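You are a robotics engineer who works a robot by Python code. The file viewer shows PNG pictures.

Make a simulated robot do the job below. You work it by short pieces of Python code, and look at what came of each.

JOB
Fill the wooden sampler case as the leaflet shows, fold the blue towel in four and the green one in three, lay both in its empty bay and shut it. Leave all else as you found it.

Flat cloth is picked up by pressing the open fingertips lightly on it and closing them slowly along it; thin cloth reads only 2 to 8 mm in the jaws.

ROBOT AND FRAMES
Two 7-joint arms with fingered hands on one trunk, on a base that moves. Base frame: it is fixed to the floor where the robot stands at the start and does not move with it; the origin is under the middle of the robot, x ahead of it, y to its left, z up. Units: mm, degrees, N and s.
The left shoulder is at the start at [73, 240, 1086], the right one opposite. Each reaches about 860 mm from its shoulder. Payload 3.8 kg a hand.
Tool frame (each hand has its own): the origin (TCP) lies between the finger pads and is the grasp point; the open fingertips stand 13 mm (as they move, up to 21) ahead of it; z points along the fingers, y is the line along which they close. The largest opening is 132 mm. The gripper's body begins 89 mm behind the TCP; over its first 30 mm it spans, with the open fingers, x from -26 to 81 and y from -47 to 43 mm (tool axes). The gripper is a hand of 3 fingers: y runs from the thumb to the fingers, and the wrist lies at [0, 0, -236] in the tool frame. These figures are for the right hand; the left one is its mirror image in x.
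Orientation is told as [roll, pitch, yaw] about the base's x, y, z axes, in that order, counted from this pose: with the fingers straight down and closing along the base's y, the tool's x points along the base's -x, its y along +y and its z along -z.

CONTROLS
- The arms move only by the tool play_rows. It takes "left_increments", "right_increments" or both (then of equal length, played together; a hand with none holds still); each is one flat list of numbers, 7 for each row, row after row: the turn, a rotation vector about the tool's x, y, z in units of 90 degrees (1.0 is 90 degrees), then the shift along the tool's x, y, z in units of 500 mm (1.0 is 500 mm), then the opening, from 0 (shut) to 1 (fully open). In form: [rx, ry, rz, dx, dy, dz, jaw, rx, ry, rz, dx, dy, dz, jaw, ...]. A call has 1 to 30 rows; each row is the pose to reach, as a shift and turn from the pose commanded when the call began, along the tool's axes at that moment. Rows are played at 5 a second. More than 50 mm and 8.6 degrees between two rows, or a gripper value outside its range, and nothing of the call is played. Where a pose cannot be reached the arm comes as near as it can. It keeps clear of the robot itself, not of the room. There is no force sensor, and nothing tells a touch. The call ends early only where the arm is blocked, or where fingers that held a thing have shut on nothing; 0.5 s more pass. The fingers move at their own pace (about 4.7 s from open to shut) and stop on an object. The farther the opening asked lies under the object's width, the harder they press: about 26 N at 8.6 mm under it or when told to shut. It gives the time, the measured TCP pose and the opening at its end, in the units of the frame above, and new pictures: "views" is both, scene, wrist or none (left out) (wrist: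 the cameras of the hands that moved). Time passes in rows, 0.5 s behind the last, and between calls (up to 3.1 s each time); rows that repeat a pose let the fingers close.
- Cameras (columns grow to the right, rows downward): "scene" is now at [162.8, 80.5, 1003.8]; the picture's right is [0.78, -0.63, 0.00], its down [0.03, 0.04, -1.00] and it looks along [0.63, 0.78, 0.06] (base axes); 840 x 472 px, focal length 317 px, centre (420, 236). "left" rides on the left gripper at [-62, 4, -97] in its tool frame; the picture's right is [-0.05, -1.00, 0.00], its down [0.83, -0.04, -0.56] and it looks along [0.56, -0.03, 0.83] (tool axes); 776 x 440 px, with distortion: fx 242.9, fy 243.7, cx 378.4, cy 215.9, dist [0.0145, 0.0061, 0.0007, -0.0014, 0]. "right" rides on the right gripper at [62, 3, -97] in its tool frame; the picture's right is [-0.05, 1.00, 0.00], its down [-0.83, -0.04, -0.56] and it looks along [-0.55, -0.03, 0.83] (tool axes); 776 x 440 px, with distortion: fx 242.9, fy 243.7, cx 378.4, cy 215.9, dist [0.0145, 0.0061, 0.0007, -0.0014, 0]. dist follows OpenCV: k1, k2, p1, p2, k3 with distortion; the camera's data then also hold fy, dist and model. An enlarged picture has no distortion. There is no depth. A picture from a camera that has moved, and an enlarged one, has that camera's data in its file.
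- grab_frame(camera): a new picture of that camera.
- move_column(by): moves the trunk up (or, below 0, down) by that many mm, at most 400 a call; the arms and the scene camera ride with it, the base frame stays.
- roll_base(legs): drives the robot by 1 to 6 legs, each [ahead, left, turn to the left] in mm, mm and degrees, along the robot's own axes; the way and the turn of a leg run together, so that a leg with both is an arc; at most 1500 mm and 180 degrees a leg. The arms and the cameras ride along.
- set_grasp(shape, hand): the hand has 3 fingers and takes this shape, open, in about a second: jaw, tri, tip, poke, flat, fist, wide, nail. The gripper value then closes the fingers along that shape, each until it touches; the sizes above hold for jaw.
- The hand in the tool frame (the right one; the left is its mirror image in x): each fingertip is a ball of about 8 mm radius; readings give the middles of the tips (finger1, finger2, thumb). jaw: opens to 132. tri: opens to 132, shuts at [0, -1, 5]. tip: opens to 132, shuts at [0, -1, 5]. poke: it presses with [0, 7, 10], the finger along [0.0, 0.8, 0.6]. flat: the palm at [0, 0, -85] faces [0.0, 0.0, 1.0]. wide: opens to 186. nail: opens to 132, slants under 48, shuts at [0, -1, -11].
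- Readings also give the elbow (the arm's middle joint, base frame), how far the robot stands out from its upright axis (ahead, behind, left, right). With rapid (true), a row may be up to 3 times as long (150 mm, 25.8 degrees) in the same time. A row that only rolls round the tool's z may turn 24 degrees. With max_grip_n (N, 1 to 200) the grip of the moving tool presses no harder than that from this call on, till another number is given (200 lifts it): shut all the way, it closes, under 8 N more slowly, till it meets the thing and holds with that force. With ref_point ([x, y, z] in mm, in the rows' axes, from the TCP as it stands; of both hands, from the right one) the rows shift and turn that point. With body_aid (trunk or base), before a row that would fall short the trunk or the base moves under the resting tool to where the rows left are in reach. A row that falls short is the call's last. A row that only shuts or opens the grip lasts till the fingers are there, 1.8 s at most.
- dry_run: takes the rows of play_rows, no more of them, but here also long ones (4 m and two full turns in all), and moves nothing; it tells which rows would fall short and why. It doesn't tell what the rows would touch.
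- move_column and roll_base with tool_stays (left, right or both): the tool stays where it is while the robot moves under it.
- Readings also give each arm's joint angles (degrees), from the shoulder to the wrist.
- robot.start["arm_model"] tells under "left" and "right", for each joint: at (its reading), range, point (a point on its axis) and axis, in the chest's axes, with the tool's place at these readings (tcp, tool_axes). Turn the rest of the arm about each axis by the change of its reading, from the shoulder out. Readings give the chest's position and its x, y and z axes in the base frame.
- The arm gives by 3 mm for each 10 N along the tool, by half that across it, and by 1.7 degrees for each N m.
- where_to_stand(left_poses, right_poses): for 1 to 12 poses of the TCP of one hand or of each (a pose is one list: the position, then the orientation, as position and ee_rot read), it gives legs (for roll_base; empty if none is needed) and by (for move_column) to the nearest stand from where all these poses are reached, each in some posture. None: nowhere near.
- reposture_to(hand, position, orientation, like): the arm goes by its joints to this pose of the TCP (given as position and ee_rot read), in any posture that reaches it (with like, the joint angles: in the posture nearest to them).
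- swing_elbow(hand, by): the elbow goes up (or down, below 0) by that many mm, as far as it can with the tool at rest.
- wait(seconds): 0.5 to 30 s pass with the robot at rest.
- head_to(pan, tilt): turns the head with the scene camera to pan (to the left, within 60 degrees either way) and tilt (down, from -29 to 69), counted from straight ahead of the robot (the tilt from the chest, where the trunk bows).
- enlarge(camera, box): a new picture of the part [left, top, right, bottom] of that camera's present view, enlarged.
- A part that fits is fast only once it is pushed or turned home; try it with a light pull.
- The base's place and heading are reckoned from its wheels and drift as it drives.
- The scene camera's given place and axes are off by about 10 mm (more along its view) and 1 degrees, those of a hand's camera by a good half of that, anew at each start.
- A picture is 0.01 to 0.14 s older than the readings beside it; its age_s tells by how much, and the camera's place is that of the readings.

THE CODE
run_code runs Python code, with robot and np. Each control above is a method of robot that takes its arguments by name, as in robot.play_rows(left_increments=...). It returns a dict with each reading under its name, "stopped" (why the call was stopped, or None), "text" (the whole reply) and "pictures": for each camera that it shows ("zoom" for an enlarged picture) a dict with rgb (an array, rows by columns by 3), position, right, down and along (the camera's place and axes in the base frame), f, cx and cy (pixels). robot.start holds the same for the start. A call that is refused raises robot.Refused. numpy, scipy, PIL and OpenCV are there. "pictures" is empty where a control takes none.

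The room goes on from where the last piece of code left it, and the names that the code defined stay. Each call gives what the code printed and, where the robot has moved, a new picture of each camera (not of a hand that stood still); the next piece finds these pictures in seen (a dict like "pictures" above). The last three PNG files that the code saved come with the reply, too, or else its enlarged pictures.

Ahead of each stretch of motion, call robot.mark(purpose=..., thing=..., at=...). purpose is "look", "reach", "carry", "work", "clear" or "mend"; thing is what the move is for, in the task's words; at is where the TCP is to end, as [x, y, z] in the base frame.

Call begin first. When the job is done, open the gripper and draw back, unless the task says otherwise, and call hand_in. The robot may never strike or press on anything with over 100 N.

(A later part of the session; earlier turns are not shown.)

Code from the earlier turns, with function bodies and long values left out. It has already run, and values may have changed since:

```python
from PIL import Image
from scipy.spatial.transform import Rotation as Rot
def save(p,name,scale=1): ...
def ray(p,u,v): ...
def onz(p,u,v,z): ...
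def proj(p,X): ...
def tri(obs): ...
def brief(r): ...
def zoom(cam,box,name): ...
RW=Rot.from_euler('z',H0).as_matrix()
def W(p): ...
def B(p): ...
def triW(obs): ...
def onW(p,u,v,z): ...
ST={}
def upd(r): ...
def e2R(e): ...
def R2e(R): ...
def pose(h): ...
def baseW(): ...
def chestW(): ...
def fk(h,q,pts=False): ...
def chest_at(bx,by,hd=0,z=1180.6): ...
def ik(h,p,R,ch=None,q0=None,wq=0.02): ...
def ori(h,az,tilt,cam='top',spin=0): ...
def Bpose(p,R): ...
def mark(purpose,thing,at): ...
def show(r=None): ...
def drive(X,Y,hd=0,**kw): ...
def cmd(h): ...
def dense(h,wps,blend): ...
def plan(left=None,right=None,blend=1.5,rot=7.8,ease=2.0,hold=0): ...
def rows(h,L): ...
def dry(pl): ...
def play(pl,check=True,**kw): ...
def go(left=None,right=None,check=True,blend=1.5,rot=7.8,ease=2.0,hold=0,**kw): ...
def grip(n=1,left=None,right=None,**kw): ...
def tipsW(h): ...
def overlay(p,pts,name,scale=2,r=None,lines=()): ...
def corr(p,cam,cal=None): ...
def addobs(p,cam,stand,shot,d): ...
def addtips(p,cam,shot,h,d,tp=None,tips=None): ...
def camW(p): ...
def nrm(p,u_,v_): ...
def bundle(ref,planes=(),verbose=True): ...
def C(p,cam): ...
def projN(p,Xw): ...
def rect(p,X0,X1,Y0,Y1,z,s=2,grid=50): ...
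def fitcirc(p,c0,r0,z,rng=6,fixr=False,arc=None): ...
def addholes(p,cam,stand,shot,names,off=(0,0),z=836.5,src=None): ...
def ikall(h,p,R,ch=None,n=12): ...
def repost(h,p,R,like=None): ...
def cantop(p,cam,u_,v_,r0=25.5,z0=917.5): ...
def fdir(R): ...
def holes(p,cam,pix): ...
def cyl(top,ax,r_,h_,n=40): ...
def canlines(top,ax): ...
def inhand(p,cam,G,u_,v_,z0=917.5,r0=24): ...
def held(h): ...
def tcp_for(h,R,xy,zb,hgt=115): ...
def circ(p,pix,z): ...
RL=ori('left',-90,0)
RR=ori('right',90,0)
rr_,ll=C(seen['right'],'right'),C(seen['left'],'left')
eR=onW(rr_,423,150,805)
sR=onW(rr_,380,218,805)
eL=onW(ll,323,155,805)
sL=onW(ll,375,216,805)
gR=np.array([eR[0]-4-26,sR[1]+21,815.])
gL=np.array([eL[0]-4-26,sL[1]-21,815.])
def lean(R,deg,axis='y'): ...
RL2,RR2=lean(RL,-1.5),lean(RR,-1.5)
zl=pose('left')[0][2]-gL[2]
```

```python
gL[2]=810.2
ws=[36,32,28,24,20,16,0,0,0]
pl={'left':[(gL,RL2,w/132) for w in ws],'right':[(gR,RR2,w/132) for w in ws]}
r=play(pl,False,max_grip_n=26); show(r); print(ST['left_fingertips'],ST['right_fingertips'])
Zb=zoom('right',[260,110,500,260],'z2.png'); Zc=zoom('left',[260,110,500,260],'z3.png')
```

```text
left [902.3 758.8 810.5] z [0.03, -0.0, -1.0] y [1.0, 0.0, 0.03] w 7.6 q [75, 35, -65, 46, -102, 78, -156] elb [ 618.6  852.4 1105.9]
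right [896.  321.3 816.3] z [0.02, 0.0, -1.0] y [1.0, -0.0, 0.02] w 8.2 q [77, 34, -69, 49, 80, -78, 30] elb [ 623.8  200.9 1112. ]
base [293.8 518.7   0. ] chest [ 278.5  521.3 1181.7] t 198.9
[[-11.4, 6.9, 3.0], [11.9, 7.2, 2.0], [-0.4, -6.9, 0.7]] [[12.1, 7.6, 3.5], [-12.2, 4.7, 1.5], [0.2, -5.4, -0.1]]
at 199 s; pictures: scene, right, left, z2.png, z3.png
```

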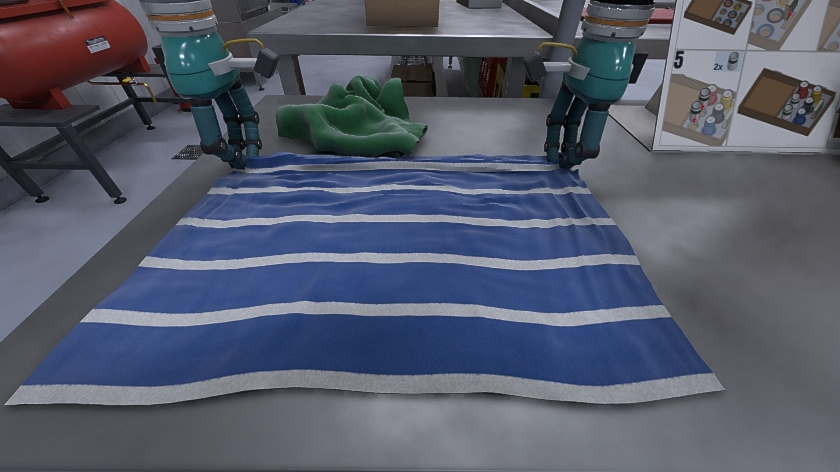

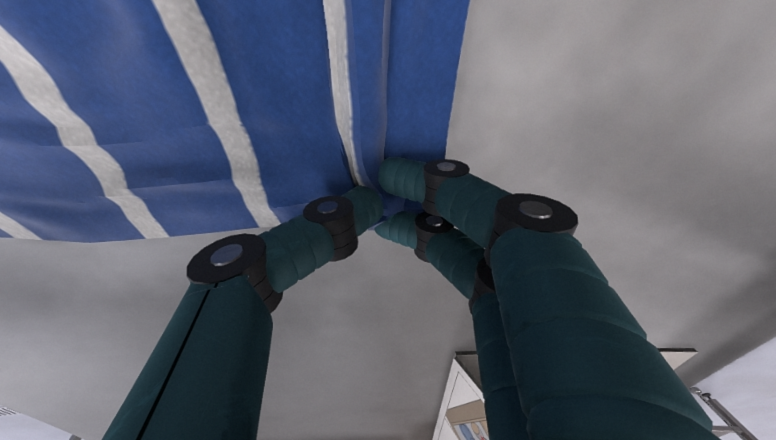

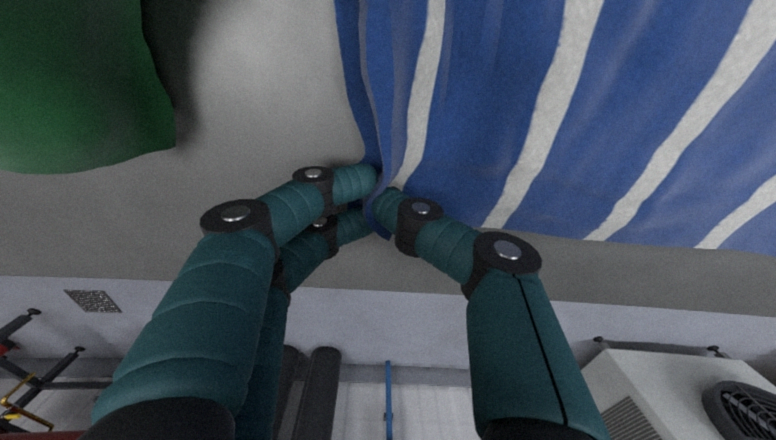

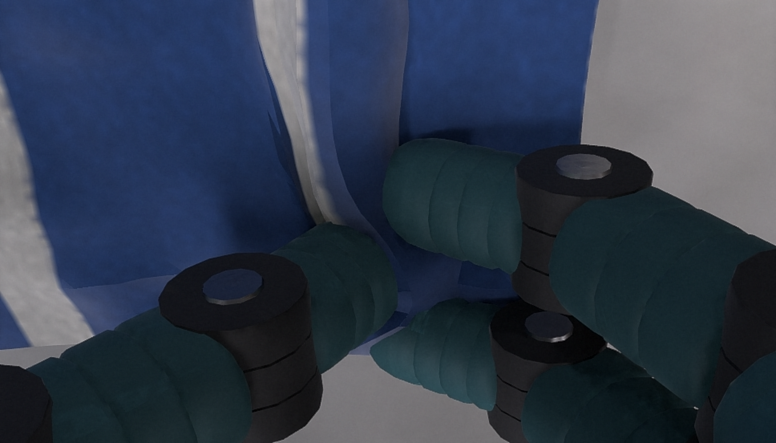

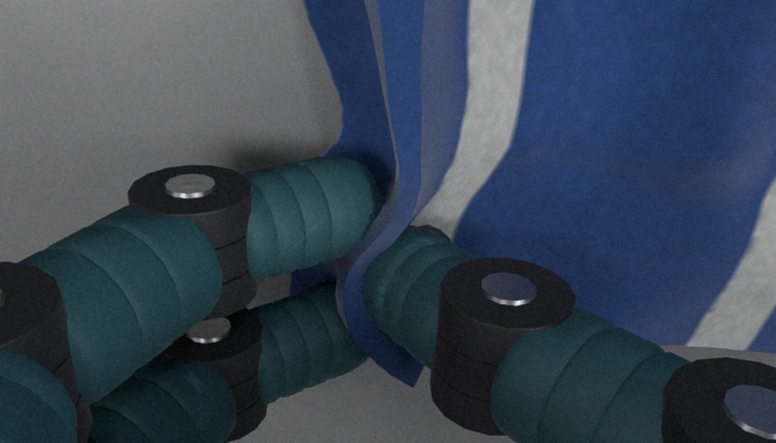

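```python
s=C(seen['scene'],'scene'); FR=onW(s,724,390,805); FL=onW(s,4,405,805); print(FR,FL)
mark('work','the blue towel: first fold',[620,340,830])
r=go(left=[([895,759,845],RL,0,15),([830,763,920],RL,0,22)],right=[([890,323,850],RR,0,15),([824,328,925],RR,0,22)])
```

```text
[599.3 310.6 805. ] [595.6 793.9 805. ]
9 rows: every row is in reach
left [830.1 762.5 919.8] z [0.0, -0.01, -1.0] y [1.0, 0.0, 0.0] w 7.3 q [76, 54, -62, 81, -96, 90, -138] elb [ 587.6  938.6 1157. ]
right [823.8 328.  924.5] z [-0.0, 0.0, -1.0] y [1.0, -0.0, -0.0] w 5.0 q [80, 50, -65, 82, 85, -90, 48] elb [ 603.2  126.4 1164.1]
base [293.8 518.6   0. ] chest [ 279.   521.1 1181.6] t 201.2
at 201 s; pictures: scene, right, left
```

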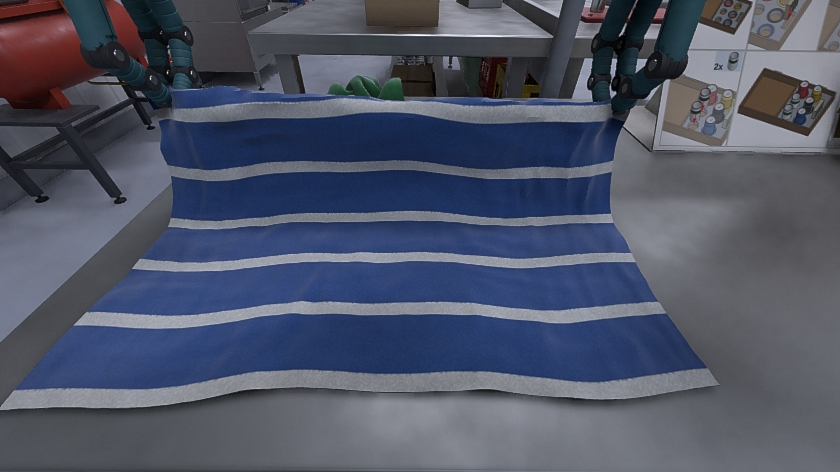

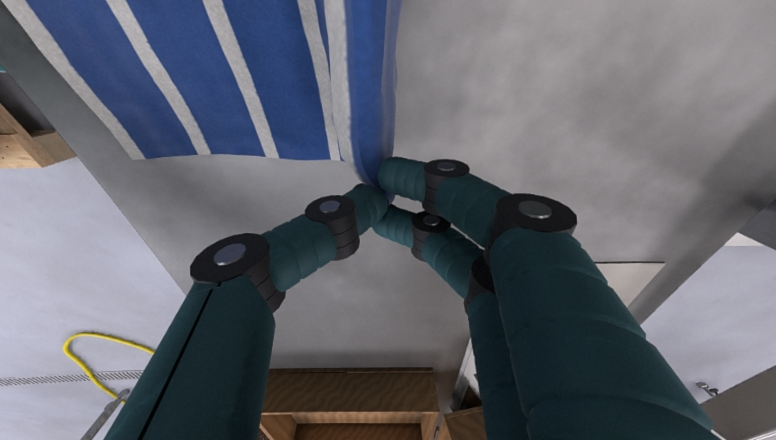

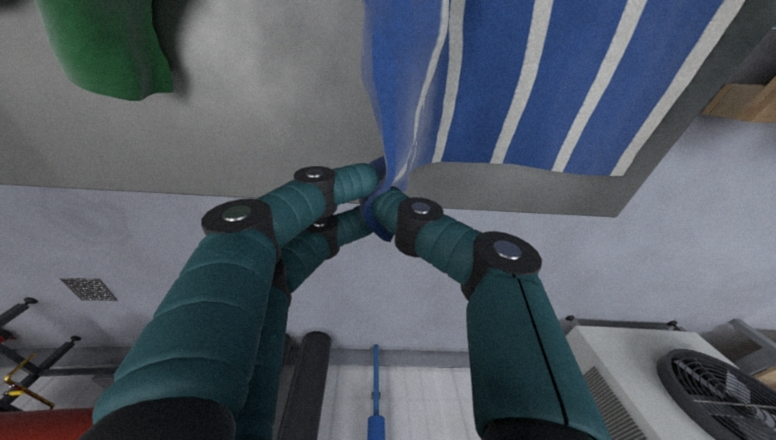

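```python
print(onW(C(seen['right'],'right'),131,159,805),onW(C(seen['left'],'left'),624,177,805))
r=go(left=[([740,768,918],lean(RL,-8),0,25),([675,771,872],lean(RL,-20),0,22),([640,772,826],lean(RL,-25),0,15)],
     right=[([750,332,922],lean(RR,-8),0,25),([690,333,876],lean(RR,-20),0,22),([660,333,830],lean(RR,-25),0,15)])
```

```text
[601.1 313.5 805. ] [594.4 792.2 805. ]
14 rows: every row is in reach
left [640.6 771.3 825.4] z [0.42, 0.0, -0.91] y [0.91, -0.0, 0.42] w 7.3 q [44, 74, -65, 140, -146, 75, -98] elb [ 450.5 1046.7 1110.9]
right [659.9 333.4 829.9] z [0.42, 0.0, -0.91] y [0.91, -0.0, 0.42] w 3.6 q [57, 63, -74, 136, 36, -82, 90] elb [ 516.8   42.1 1098. ]
base [293.8 518.6   0. ] chest [ 279.1  521.  1181.5] t 204.8
at 205 s; pictures: scene, right, left
```

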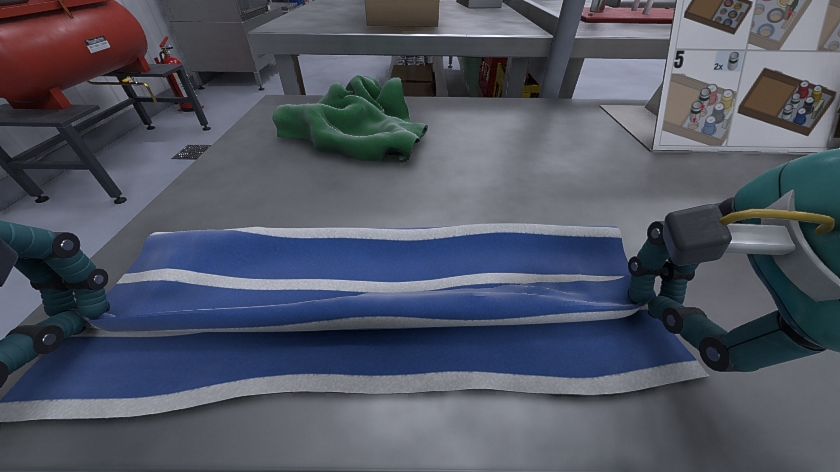

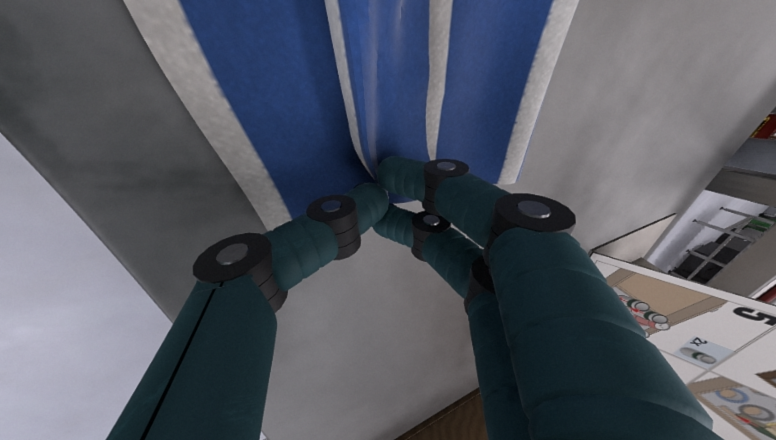

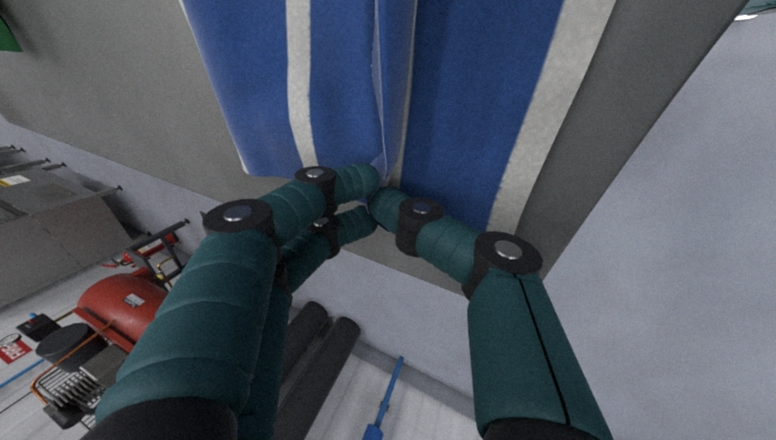

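```python
s=C(seen['scene'],'scene')
a=rect(s,550,850,260,850,808,2)
b1=rect(C(seen['left'],'left'),550,850,555,850,808,2); b2=rect(C(seen['right'],'right'),550,850,260,555,808,2)
Image.fromarray(np.vstack([a,np.hstack([b1,b2])])).save('a.png')
```

```text
at 205 s; pictures: a.png
```

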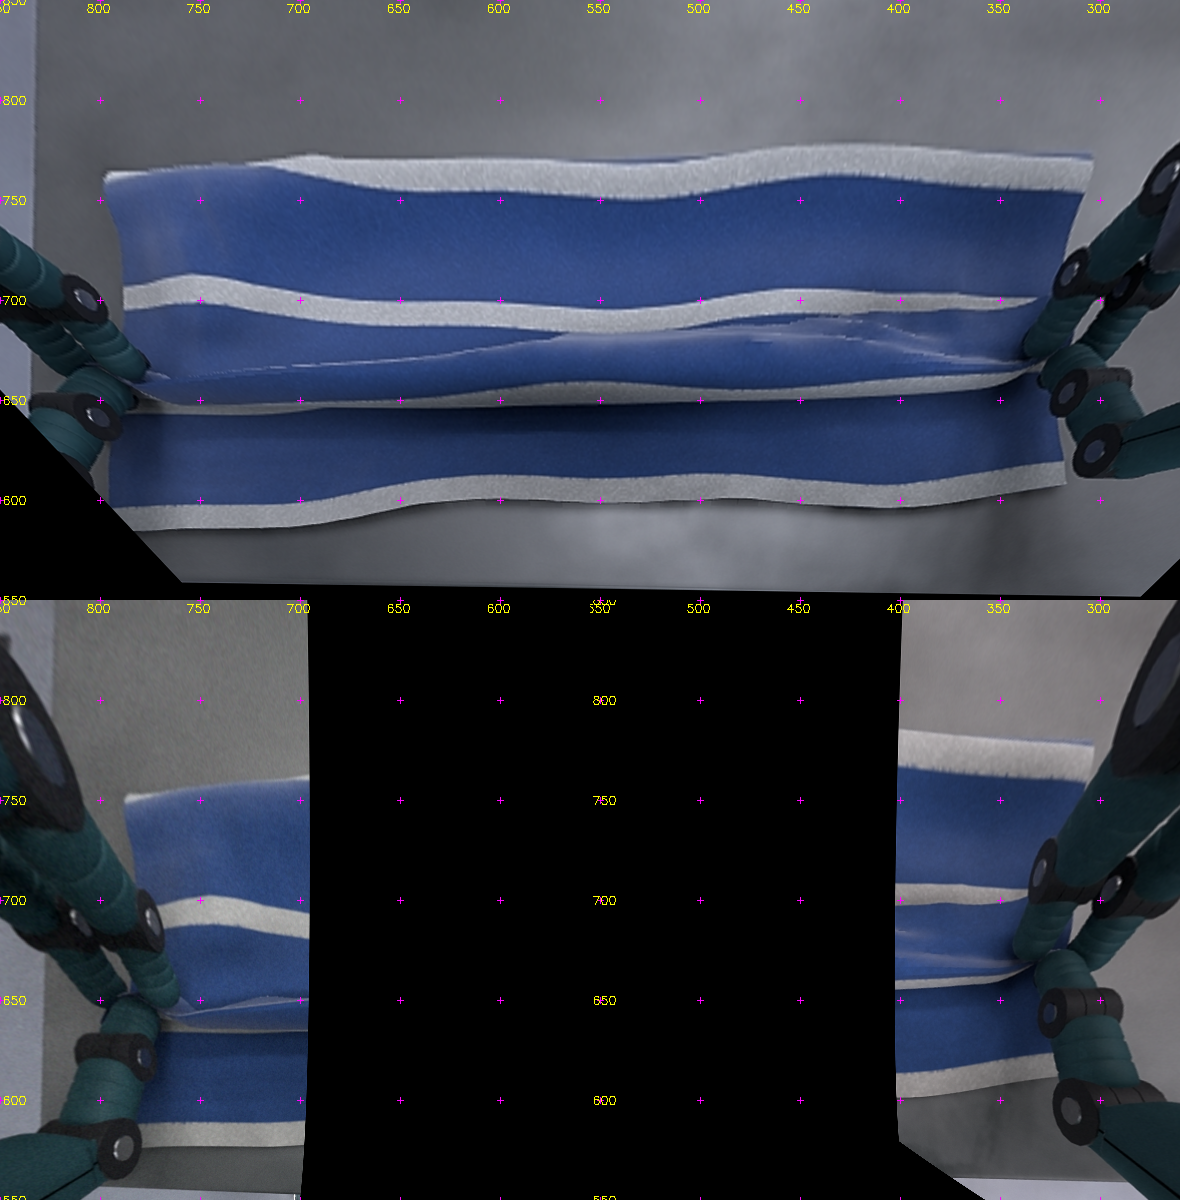

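```python
pL,RLc=cmd('left'); pR,RRc=cmd('right')
mark('clear','the blue towel',[690,330,930])
r=grip(1,left=30,right=30)
r=go(left=[(pL+[-4,0,30],None,36,12),([690,775,930],lean(RL,-5),40,30)],right=[(pR+[-4,0,30],None,36,12),([700,330,930],lean(RR,-5),40,30)])
```

```text
{'left': (30.4, [[-12.0, 22.8, 5.0], [12.1, 22.6, 5.8], [0.0, -24.8, 4.1]]), 'right': (29.0, [[12.3, 22.4, 5.2], [-11.8, 21.7, 5.9], [-0.3, -23.6, 4.4]])}
8 rows: every row is in reach
left [690.4 774.6 930.2] z [0.09, -0.0, -1.0] y [1.0, -0.0, 0.09] w 38.6 q [65, 74, -56, 122, -98, 86, -118] elb [ 505.1 1024.8 1173. ]
right [699.8 330.4 930.3] z [0.09, 0.0, -1.0] y [1.0, 0.0, 0.09] w 38.0 q [74, 64, -64, 120, 82, -87, 71] elb [ 553.4   58.1 1172. ]
base [293.8 518.6   0. ] chest [ 279.5  521.1 1181.1] t 208.0
at 208 s; pictures: scene, right, left
```

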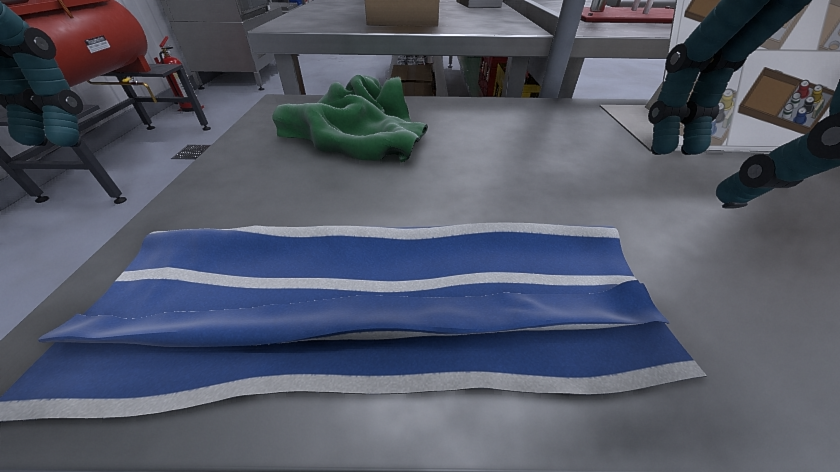

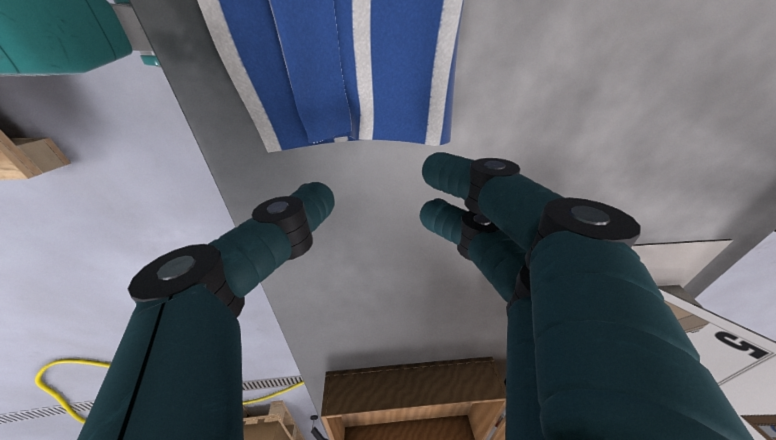

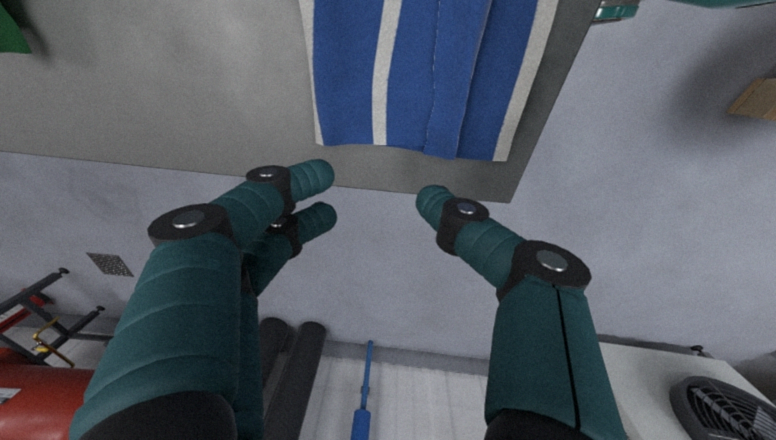

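```python
def views(X0,X1,Y0,Y1,z,s_=2,cams=('scene','left','right'),name='a.png',pics=None):
    ims=[rect(C((pics or seen)[cn],cn),X0,X1,Y0,Y1,z,s_) for cn in cams]
    Image.fromarray(np.vstack(ims) if (Y1-Y0)>(X1-X0) else np.hstack(ims)).save(name)
s=C(seen['scene'],'scene')
a=rect(s,560,810,260,850,808,2)
b1=rect(C(seen['left'],'left'),560,810,555,850,804,2); b2=rect(C(seen['right'],'right'),560,810,260,555,808,2)
Image.fromarray(np.vstack([a,np.hstack([b1,b2])])).save('a.png')
Za=zoom('scene',[520,250,720,400],'z1.png'); Zb=zoom('scene',[0,260,240,420],'z2.png')
```

```text
at 208 s; pictures: a.png, z1.png, z2.png
```

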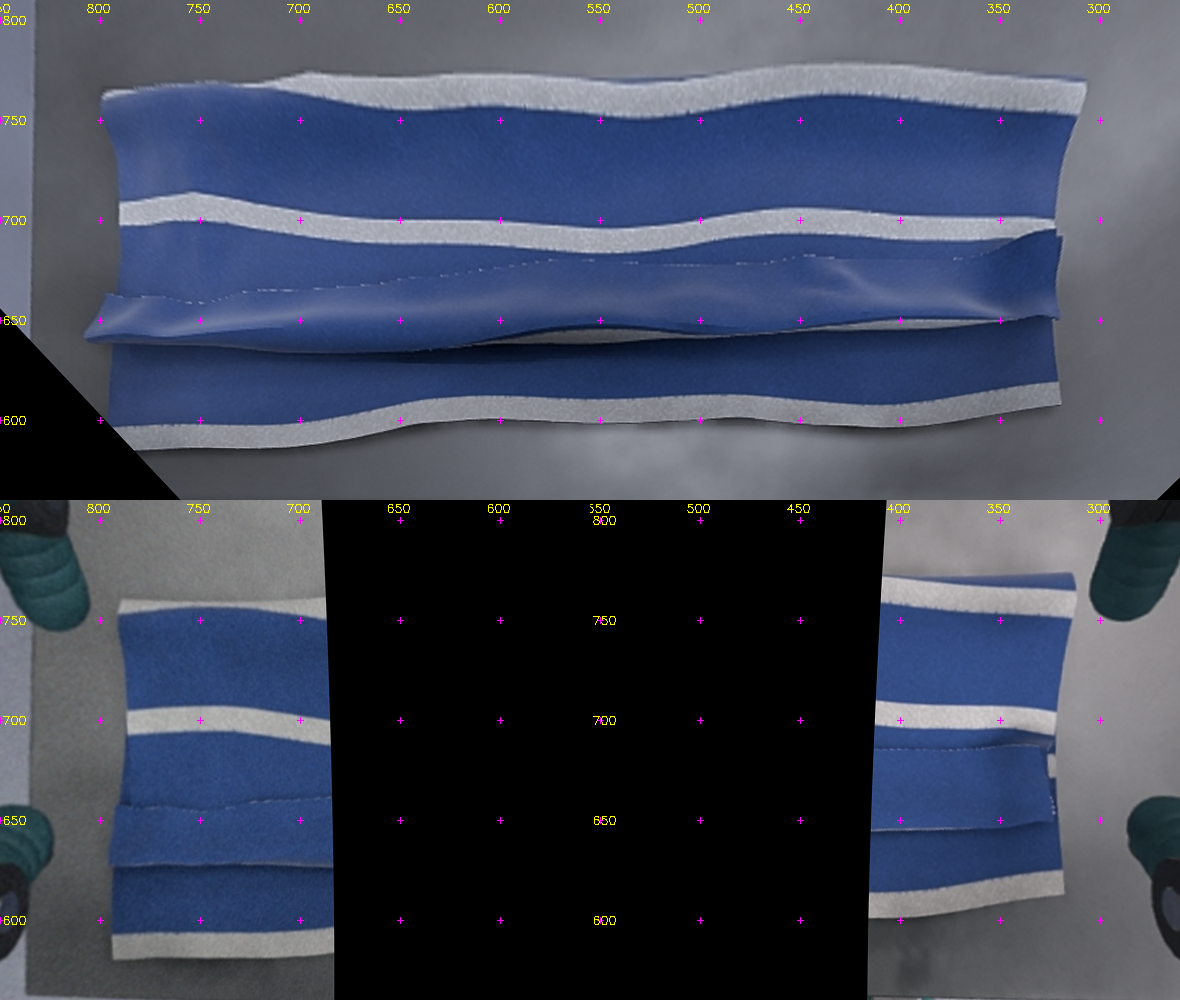

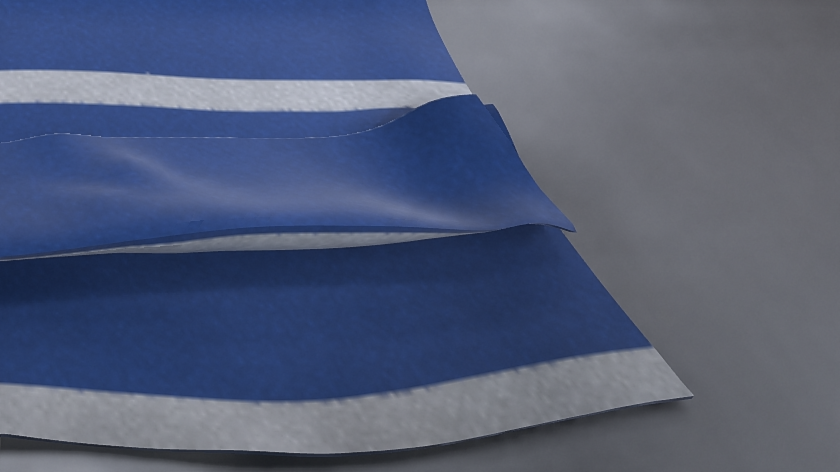

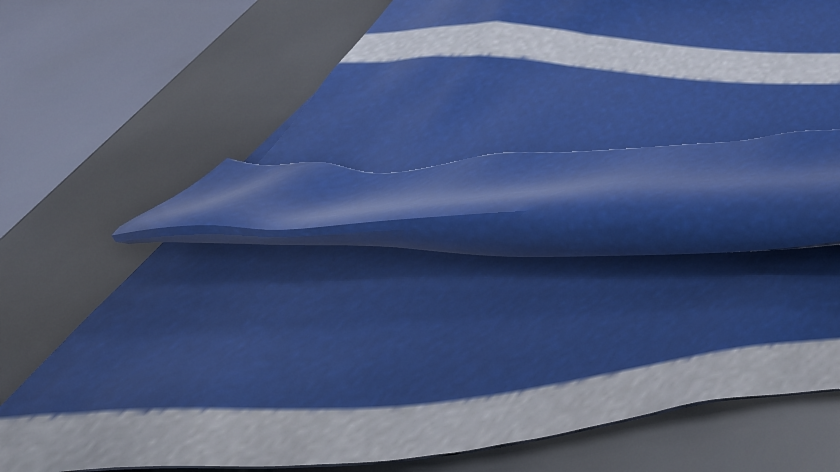

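```python
def tcp_from_tip(R,tip,off): return np.array(tip,float)-R@np.array(off,float)
RLb,RRb=lean(RL,14),lean(RR,14); fo=[0,27,5.2]
bL=tcp_from_tip(RLb,[650,735,809.5],fo); bR=tcp_from_tip(RRb,[678,385,814.5],fo)
mark('mend','the blue towel: turned-back hem',bR)
r=go(left=[(bL+[0,0,25],RLb,38,30),(bL,RLb,38,8)],right=[(bR+[0,0,25],RRb,38,30),(bR,RRb,38,8)],blend=0.7)
def press(): return {h:np.round(pose(h)[0]-cmd(h)[0],1).tolist() for h in('left','right')}
print(press(),tipsW('left'),tipsW('right'))
```

```text
9 rows: every row is in reach
left [625.6 734.4 821.3] z [-0.24, -0.0, -0.97] y [0.97, -0.0, -0.24] w 37.6 q [59, 60, -65, 114, -96, 88, -116] elb [ 532.4  988.5 1101. ]
right [653.1 385.1 826.3] z [-0.24, -0.0, -0.97] y [0.97, -0.0, -0.24] w 36.6 q [69, 48, -72, 105, 86, -87, 69] elb [ 584.9  117.6 1102.9]
base [293.8 518.7   0. ] chest [ 279.2  521.1 1181.3] t 210.2
{'left': [0.6, -0.6, 0.2], 'right': [0.0, 0.1, 0.2]} [array([649.5, 722.2, 809.7]), array([650.4, 746.2, 809.8]), array([596.3, 733.6, 824. ])] [array([677.8, 397.1, 814.6]), array([678.8, 372.7, 815.9]), array([625.4, 385.5, 828.7])]
at 210 s; pictures: scene, right, left
```

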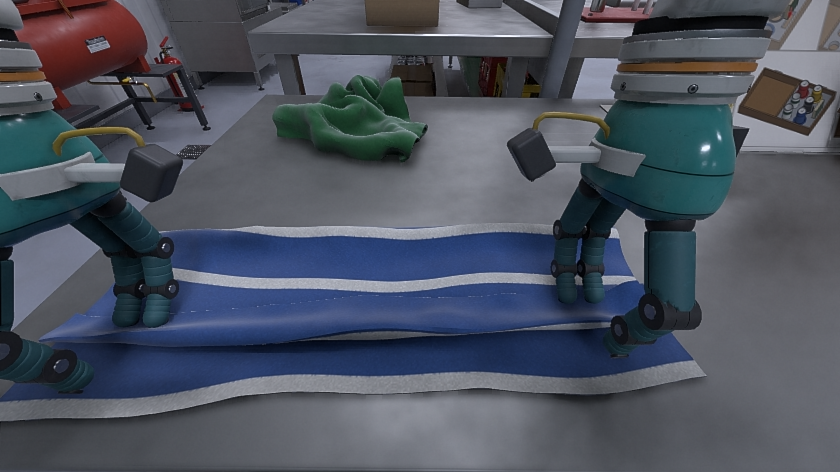

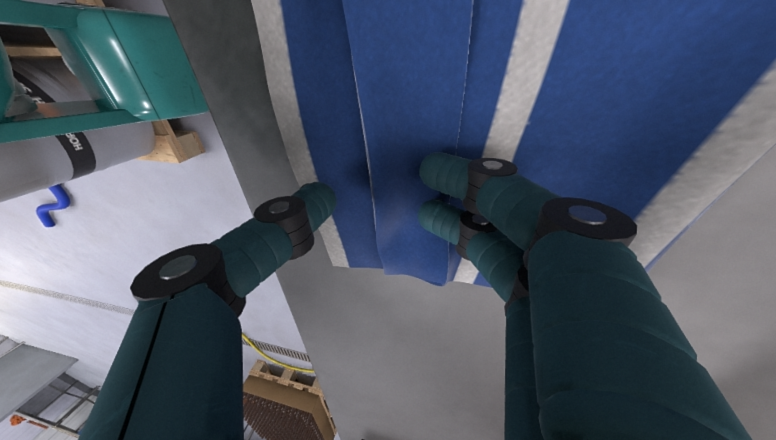

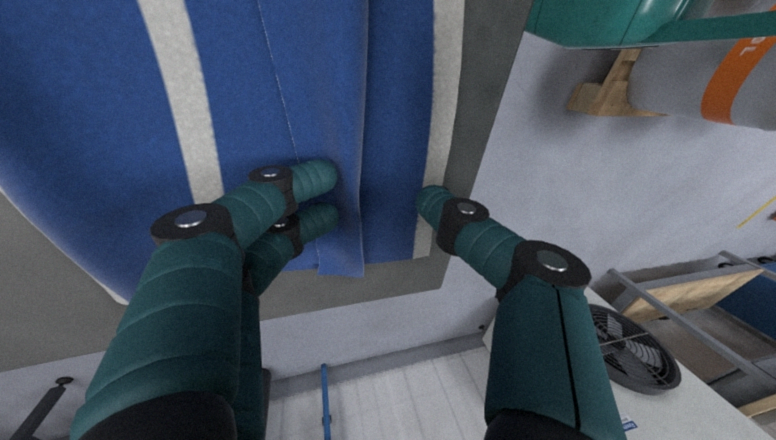

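```python
r=go(left=[(bL+[-2,0,-1.5],None,None,3),(bL+[-30,3,-1.5],None,None,7)],right=[(bR+[-2,0,-0.8],None,None,3),(bR+[-38,-3,-0.8],None,None,7)],blend=0.3,ease=1)
print(press())
```

```text
7 rows: every row is in reach
left [596.6 736.9 821.1] z [-0.24, -0.0, -0.97] y [0.97, -0.0, -0.24] w 38.0 q [57, 63, -65, 120, -98, 87, -113] elb [ 518.8 1001.1 1103.1]
right [615.3 382.5 825.7] z [-0.24, -0.0, -0.97] y [0.97, 0.0, -0.24] w 37.3 q [67, 51, -72, 114, 84, -87, 75] elb [ 575.3  103.4 1100. ]
base [293.8 518.7   0. ] chest [ 279.1  520.9 1181.3] t 212.1
{'left': [1.6, -1.1, 1.5], 'right': [0.2, 0.5, 0.4]}
at 212 s; pictures: scene, right, left
```

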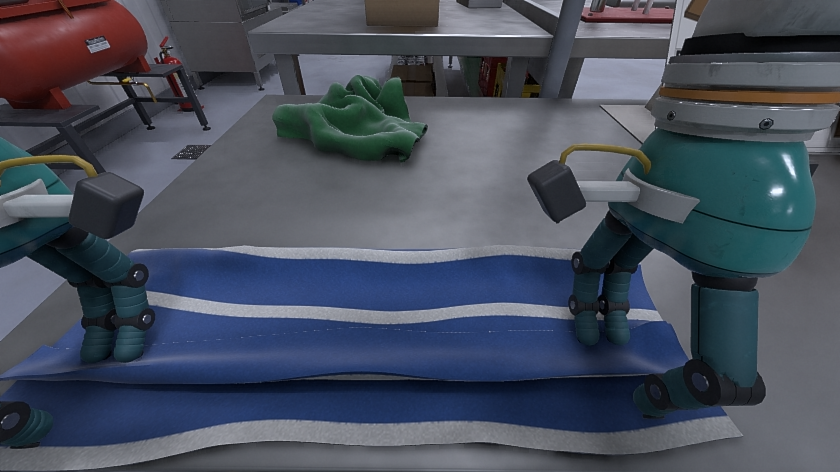

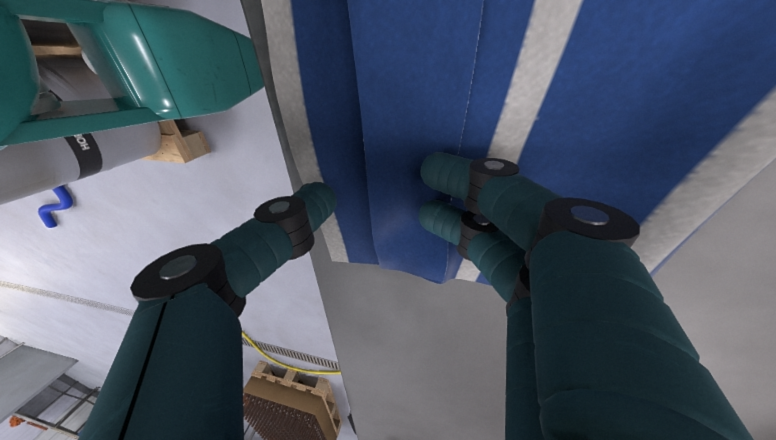

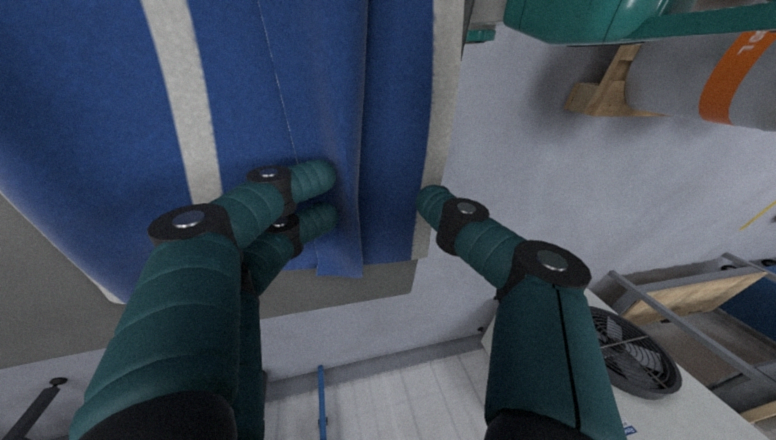

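```python
rr_,ll=C(seen['right'],'right'),C(seen['left'],'left')
print('hem edge',onW(rr_,466,100,808),onW(ll,281,100,804),'far fold',onW(rr_,740,170,808),onW(ll,20,205,804))
RLs,RRs=lean(RL,1),lean(RR,1)
sL=np.array([621+43.5,725,813.5]); sR=np.array([641+37.5,390,817.8])
pL,pR=cmd('left')[0],cmd('right')[0]
r=go(left=[(pL+[3,0,14],None,45,10),(sL+[0,0,16],RLs,70,12),(sL,RLs,70,6)],right=[(pR+[3,0,14],None,42,10),(sR+[0,0,16],RRs,58,12),(sR,RRs,58,6)],blend=0.7)
print(press(),tipsW('left'),tipsW('right'))
```

```text
hem edge [648.3 419.8 808. ] [633.6 695.7 804. ] far fold [736.8 395.3 808. ] [735.8 735.8 804. ]
12 rows: every row is in reach
left [665.5 724.7 815. ] z [-0.02, -0.0, -1.0] y [1.0, -0.0, -0.02] w 69.0 q [59, 60, -65, 116, -109, 83, -112] elb [ 531.9  986.4 1098. ]
right [678.9 390.1 819.6] z [-0.02, -0.0, -1.0] y [1.0, -0.0, -0.02] w 57.4 q [68, 49, -72, 111, 72, -83, 76] elb [ 581.8  113.1 1101. ]
base [293.8 518.6   0. ] chest [ 278.5  521.1 1181.4] t 215.0
{'left': [1.0, -0.3, 1.5], 'right': [0.4, 0.1, 1.8]} [array([707.4, 712.2, 810.2]), array([707.6, 736.8, 809.1]), array([621.3, 724.5, 811.9])] [array([714.7, 401.9, 814.1]), array([714.3, 377.7, 814.3]), array([641.9, 389.7, 815.7])]
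at 215 s; pictures: scene, right, left
```

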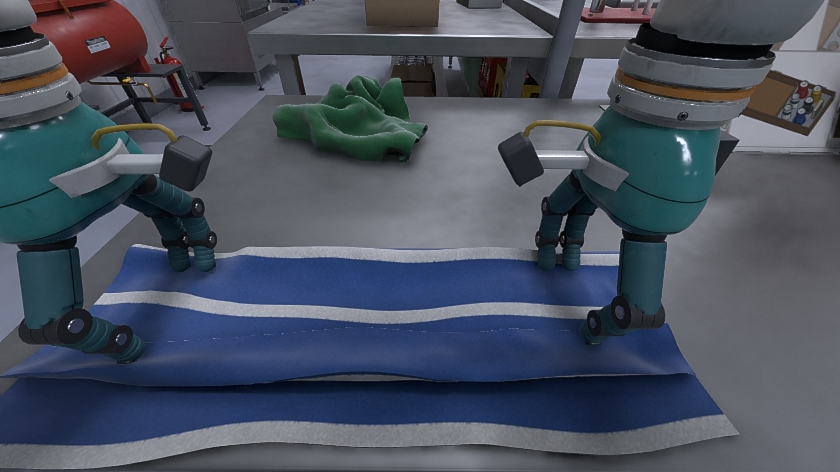

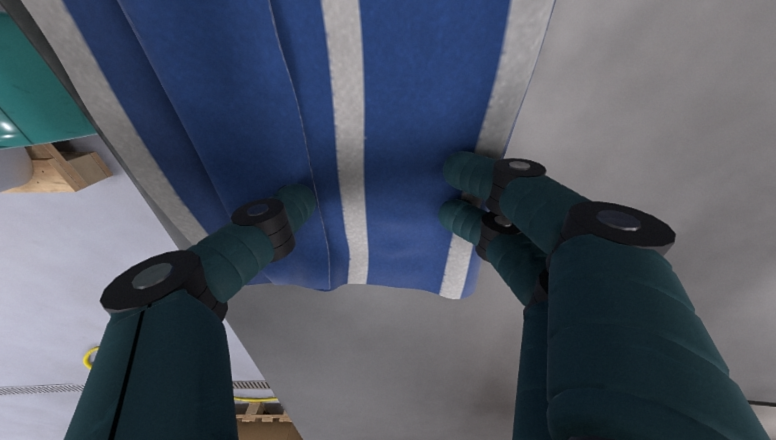

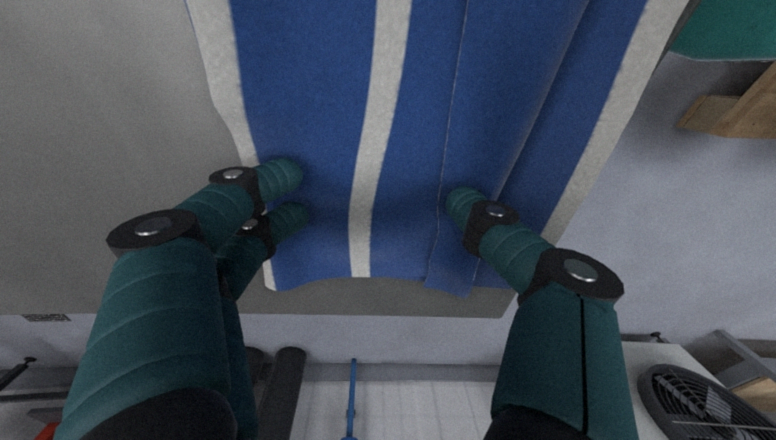

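```python
r=go(left=[(sL+[15,0,0],None,100,2.2)],right=[(sR+[15,0,0],None,88,2.2)],ease=0)
print(press(),tipsW('left'),tipsW('right'))
```

```text
7 rows: every row is in reach
left [679.7 724.9 814.2] z [-0.02, -0.0, -1.0] y [1.0, -0.0, -0.02] w 102.0 q [60, 59, -65, 113, -108, 83, -115] elb [ 537.1  982.2 1097.9]
right [693.4 390.3 819.7] z [-0.01, -0.0, -1.0] y [1.0, -0.0, -0.01] w 94.1 q [69, 48, -72, 108, 73, -83, 73] elb [ 584.9  117.3 1102.1]
base [293.8 518.6   0. ] chest [ 278.8  521.  1181.3] t 216.9
{'left': [0.2, -0.1, 0.7], 'right': [-0.1, 0.3, 1.9]} [array([740.4, 712.5, 808.4]), array([738.4, 736.3, 807.9]), array([620.3, 725.5, 811.4])] [array([749.4, 402.1, 814.2]), array([749.5, 379. , 815. ]), array([640.9, 390.7, 815.9])]
at 217 s; pictures: scene, right, left
```

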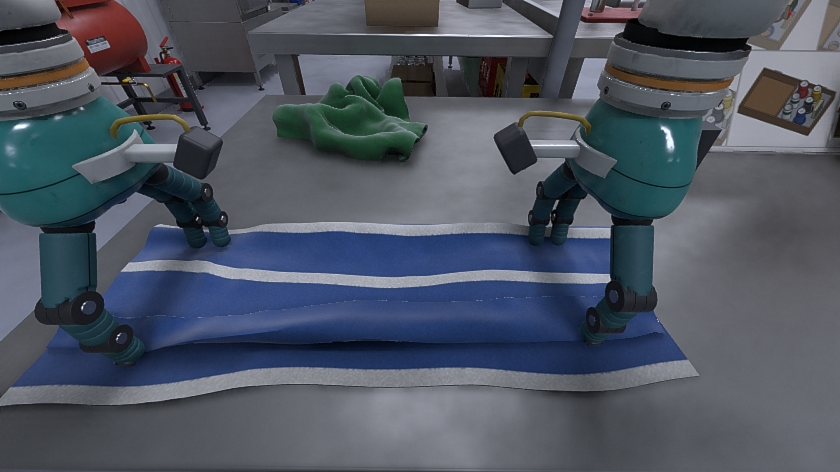

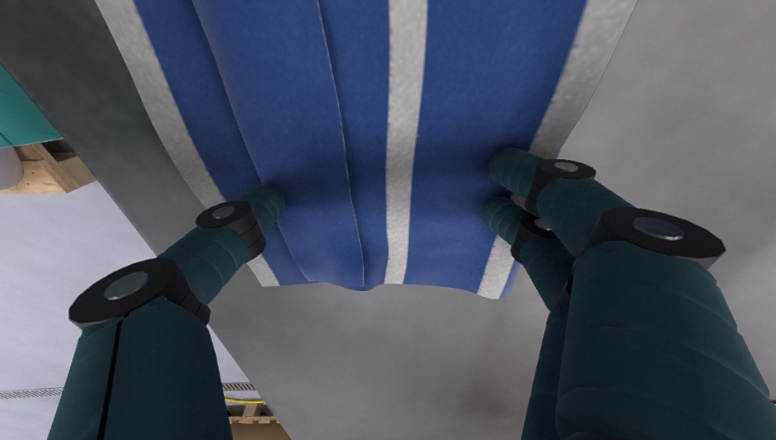

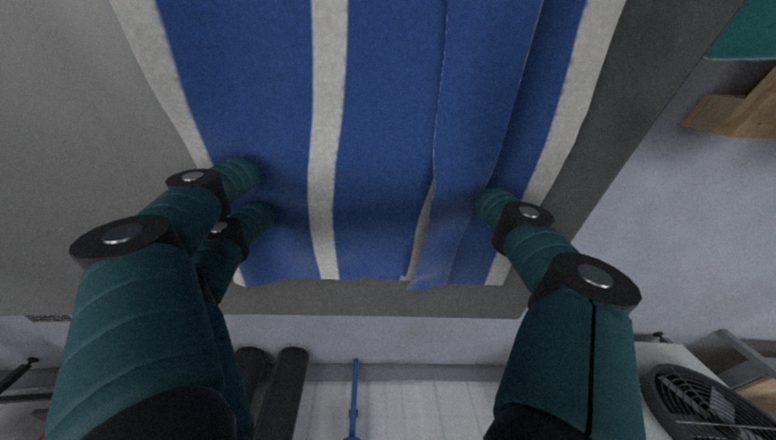

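```python
pL,pR=cmd('left')[0],cmd('right')[0]
fL=pL+RLs@[0,58,5.2]; fR=pR+RRs@[0,55,5.2]; print(fL,fR)
RLt,RRt=lean(RL,7),lean(RR,7)
r=go(left=[(pL+[-60,0,-1],RLs,100,12),(tcp_from_tip(RLt,fL+[-150,0,-1.2],[0,58,5.2]),RLt,100,12)],
     right=[(pR+[-62,0,0],RRs,92,12),(tcp_from_tip(RRt,fR+[-160,0,0],[0,55,5.2]),RRt,92,12)],blend=0.5)
print(press(),tipsW('left'),tipsW('right'))
```

```text
[737.4 725.  807.3] [748.4 390.  811.6]
16 rows: every row is in reach
left [532.1 724.2 821. ] z [-0.1, -0.0, -0.99] y [0.99, -0.0, -0.1] w 100.7 q [53, 66, -68, 139, -111, 85, -97] elb [ 498.5 1015.  1097.9]
right [534.5 390.4 824.3] z [-0.12, 0.0, -0.99] y [0.99, -0.0, -0.12] w 93.1 q [62, 52, -75, 134, 70, -87, 94] elb [ 559.6   92.8 1083. ]
base [293.8 518.7   0. ] chest [ 279.2  521.  1181.3] t 220.6
{'left': [1.7, -0.8, 2.7], 'right': [0.0, 0.4, 0.8]} [array([588.5, 711.6, 810.3]), array([589.9, 736.1, 810.5]), array([472.7, 724.7, 823.5])] [array([587.5, 402.5, 813.2]), array([587.4, 378.2, 812.7]), array([479.4, 390.9, 827.3])]
at 221 s; pictures: scene, right, left
```

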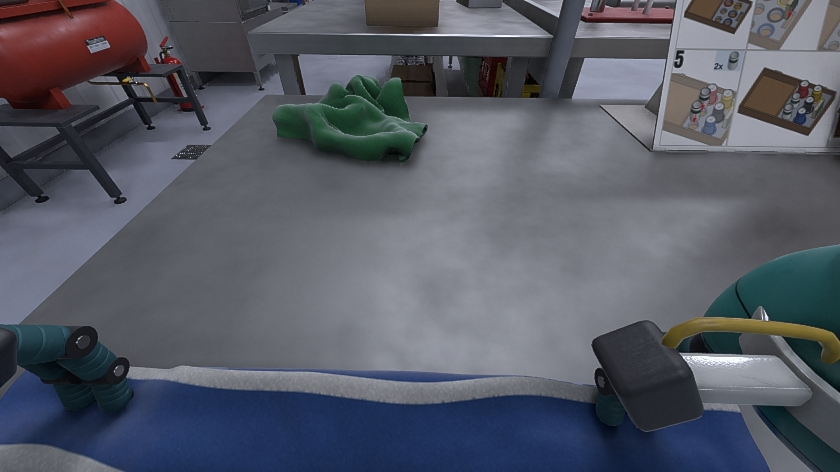

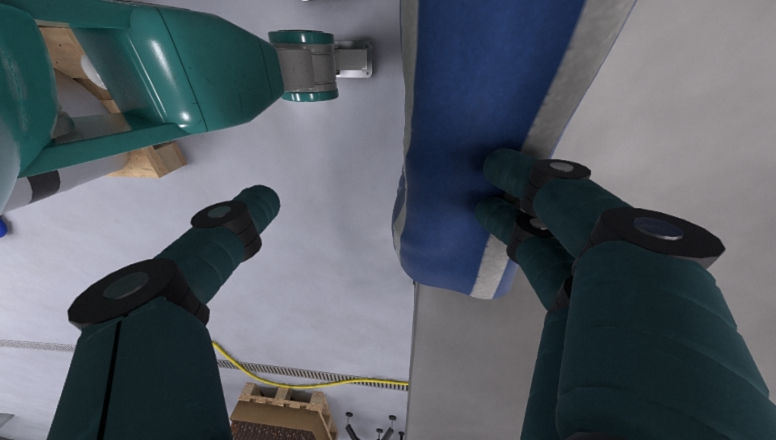

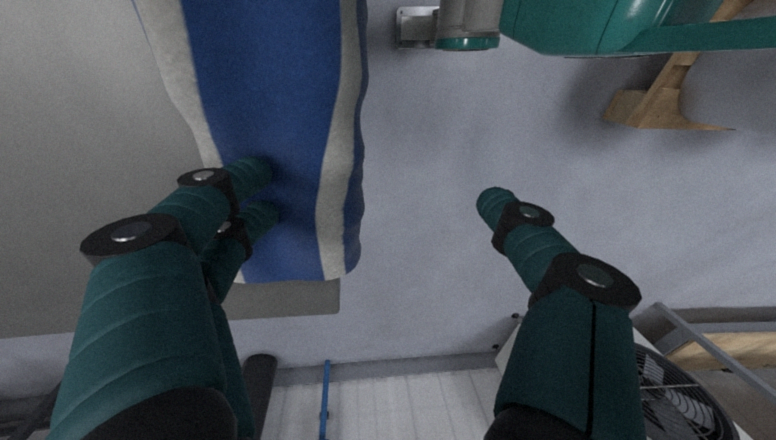

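```python
pL,pR=cmd('left')[0],cmd('right')[0]
r=go(left=[(pL+[110,0,0.3],RLt,100,12),(pL+[235,0,-0.2],RLt,100,16)],right=[(pR+[112,0,-1.0],RRt,92,12),(pR+[238,0,-1.2],RRt,92,16)],blend=0.5)
print(press(),tipsW('left'),tipsW('right'))
```

```text
20 rows: every row is in reach
left [764.8 725.2 819.9] z [-0.11, 0.0, -0.99] y [0.99, -0.0, -0.11] w 100.3 q [68, 49, -66, 86, -99, 86, -131] elb [ 580.6  930.9 1102.9]
right [772.8 390.2 825.2] z [-0.12, 0.0, -0.99] y [0.99, -0.0, -0.12] w 91.7 q [74, 40, -71, 81, 83, -85, 55] elb [ 611.2  163.7 1109.2]
base [293.8 518.6   0. ] chest [ 278.5  521.2 1181.2] t 226.6
{'left': [-0.7, 0.2, 1.8], 'right': [0.4, 0.2, 2.9]} [array([821.7, 712.5, 808.4]), array([822.5, 737.1, 808.9]), array([705.4, 725.7, 822.9])] [array([825.8, 402.4, 814.2]), array([825.7, 378.1, 813.6]), array([717.8, 390.7, 828.2])]
at 227 s; pictures: scene, right, left
```

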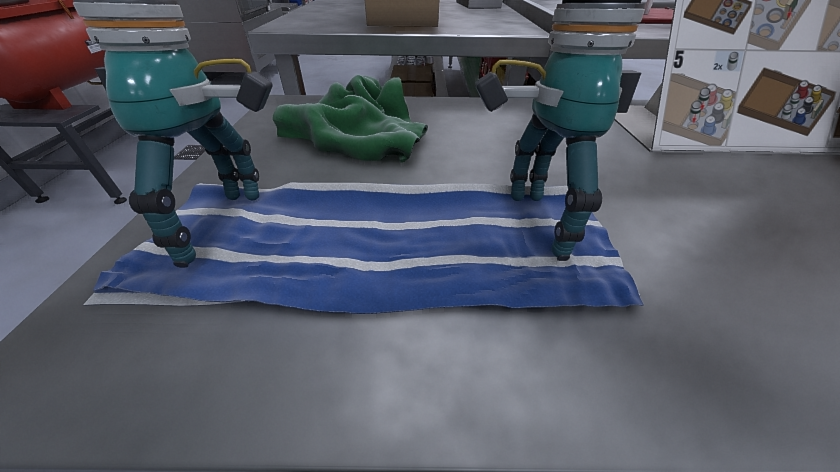

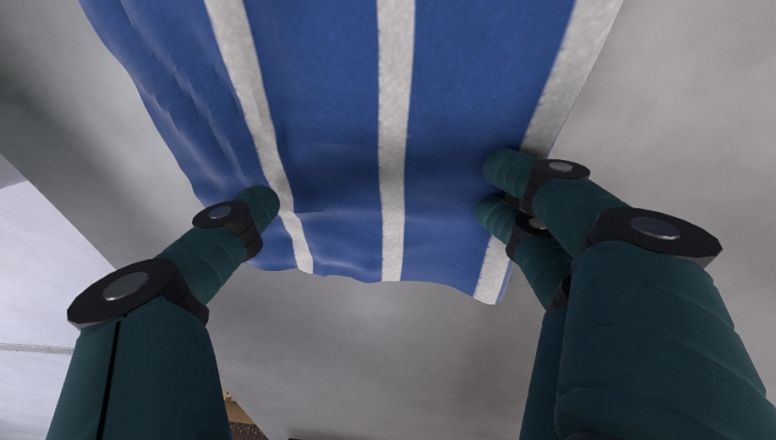

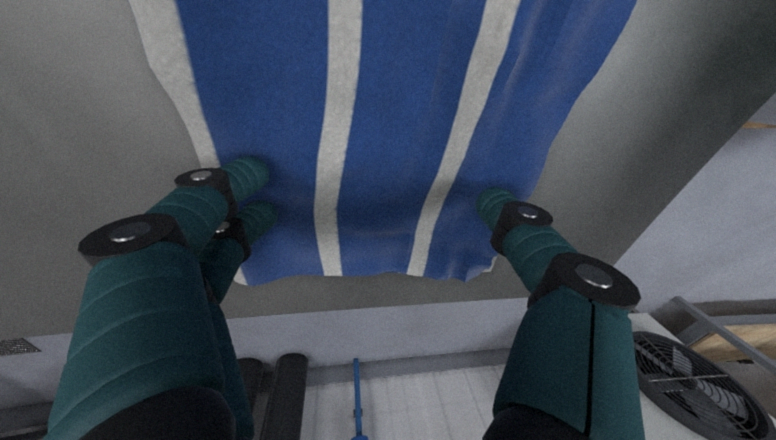

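```python
s=C(seen['scene'],'scene')
Image.fromarray(rect(s,620,900,260,850,807,2)).save('a.png')
def onx(p,u_,v_,X):
    o,d=ray(p,u_,v_); o=W(o); d=RW.T@d; return o+d*(X-o[0])/d[0]
p,R=pose('right')
for n,(u_,v_) in dict(boxout=(639,75),boxlow=(628,116),camout=(477,85),camlow=(492,110),wristR=(637,25),wristL=(552,25)).items():
    X=onx(s,u_,v_,p[0]+16); print(n,R.T@(X-p))
```

```text
boxout [ -49.2    0.7 -131.5]
boxlow [-55.5   4.7 -98. ]
camout [  83.2    1.6 -122.5]
camlow [  67.3    4.  -102.2]
wristR [ -31.1   -3.3 -165.6]
wristL [  32.9   -3.3 -164.8]
at 227 s; pictures: a.png
```

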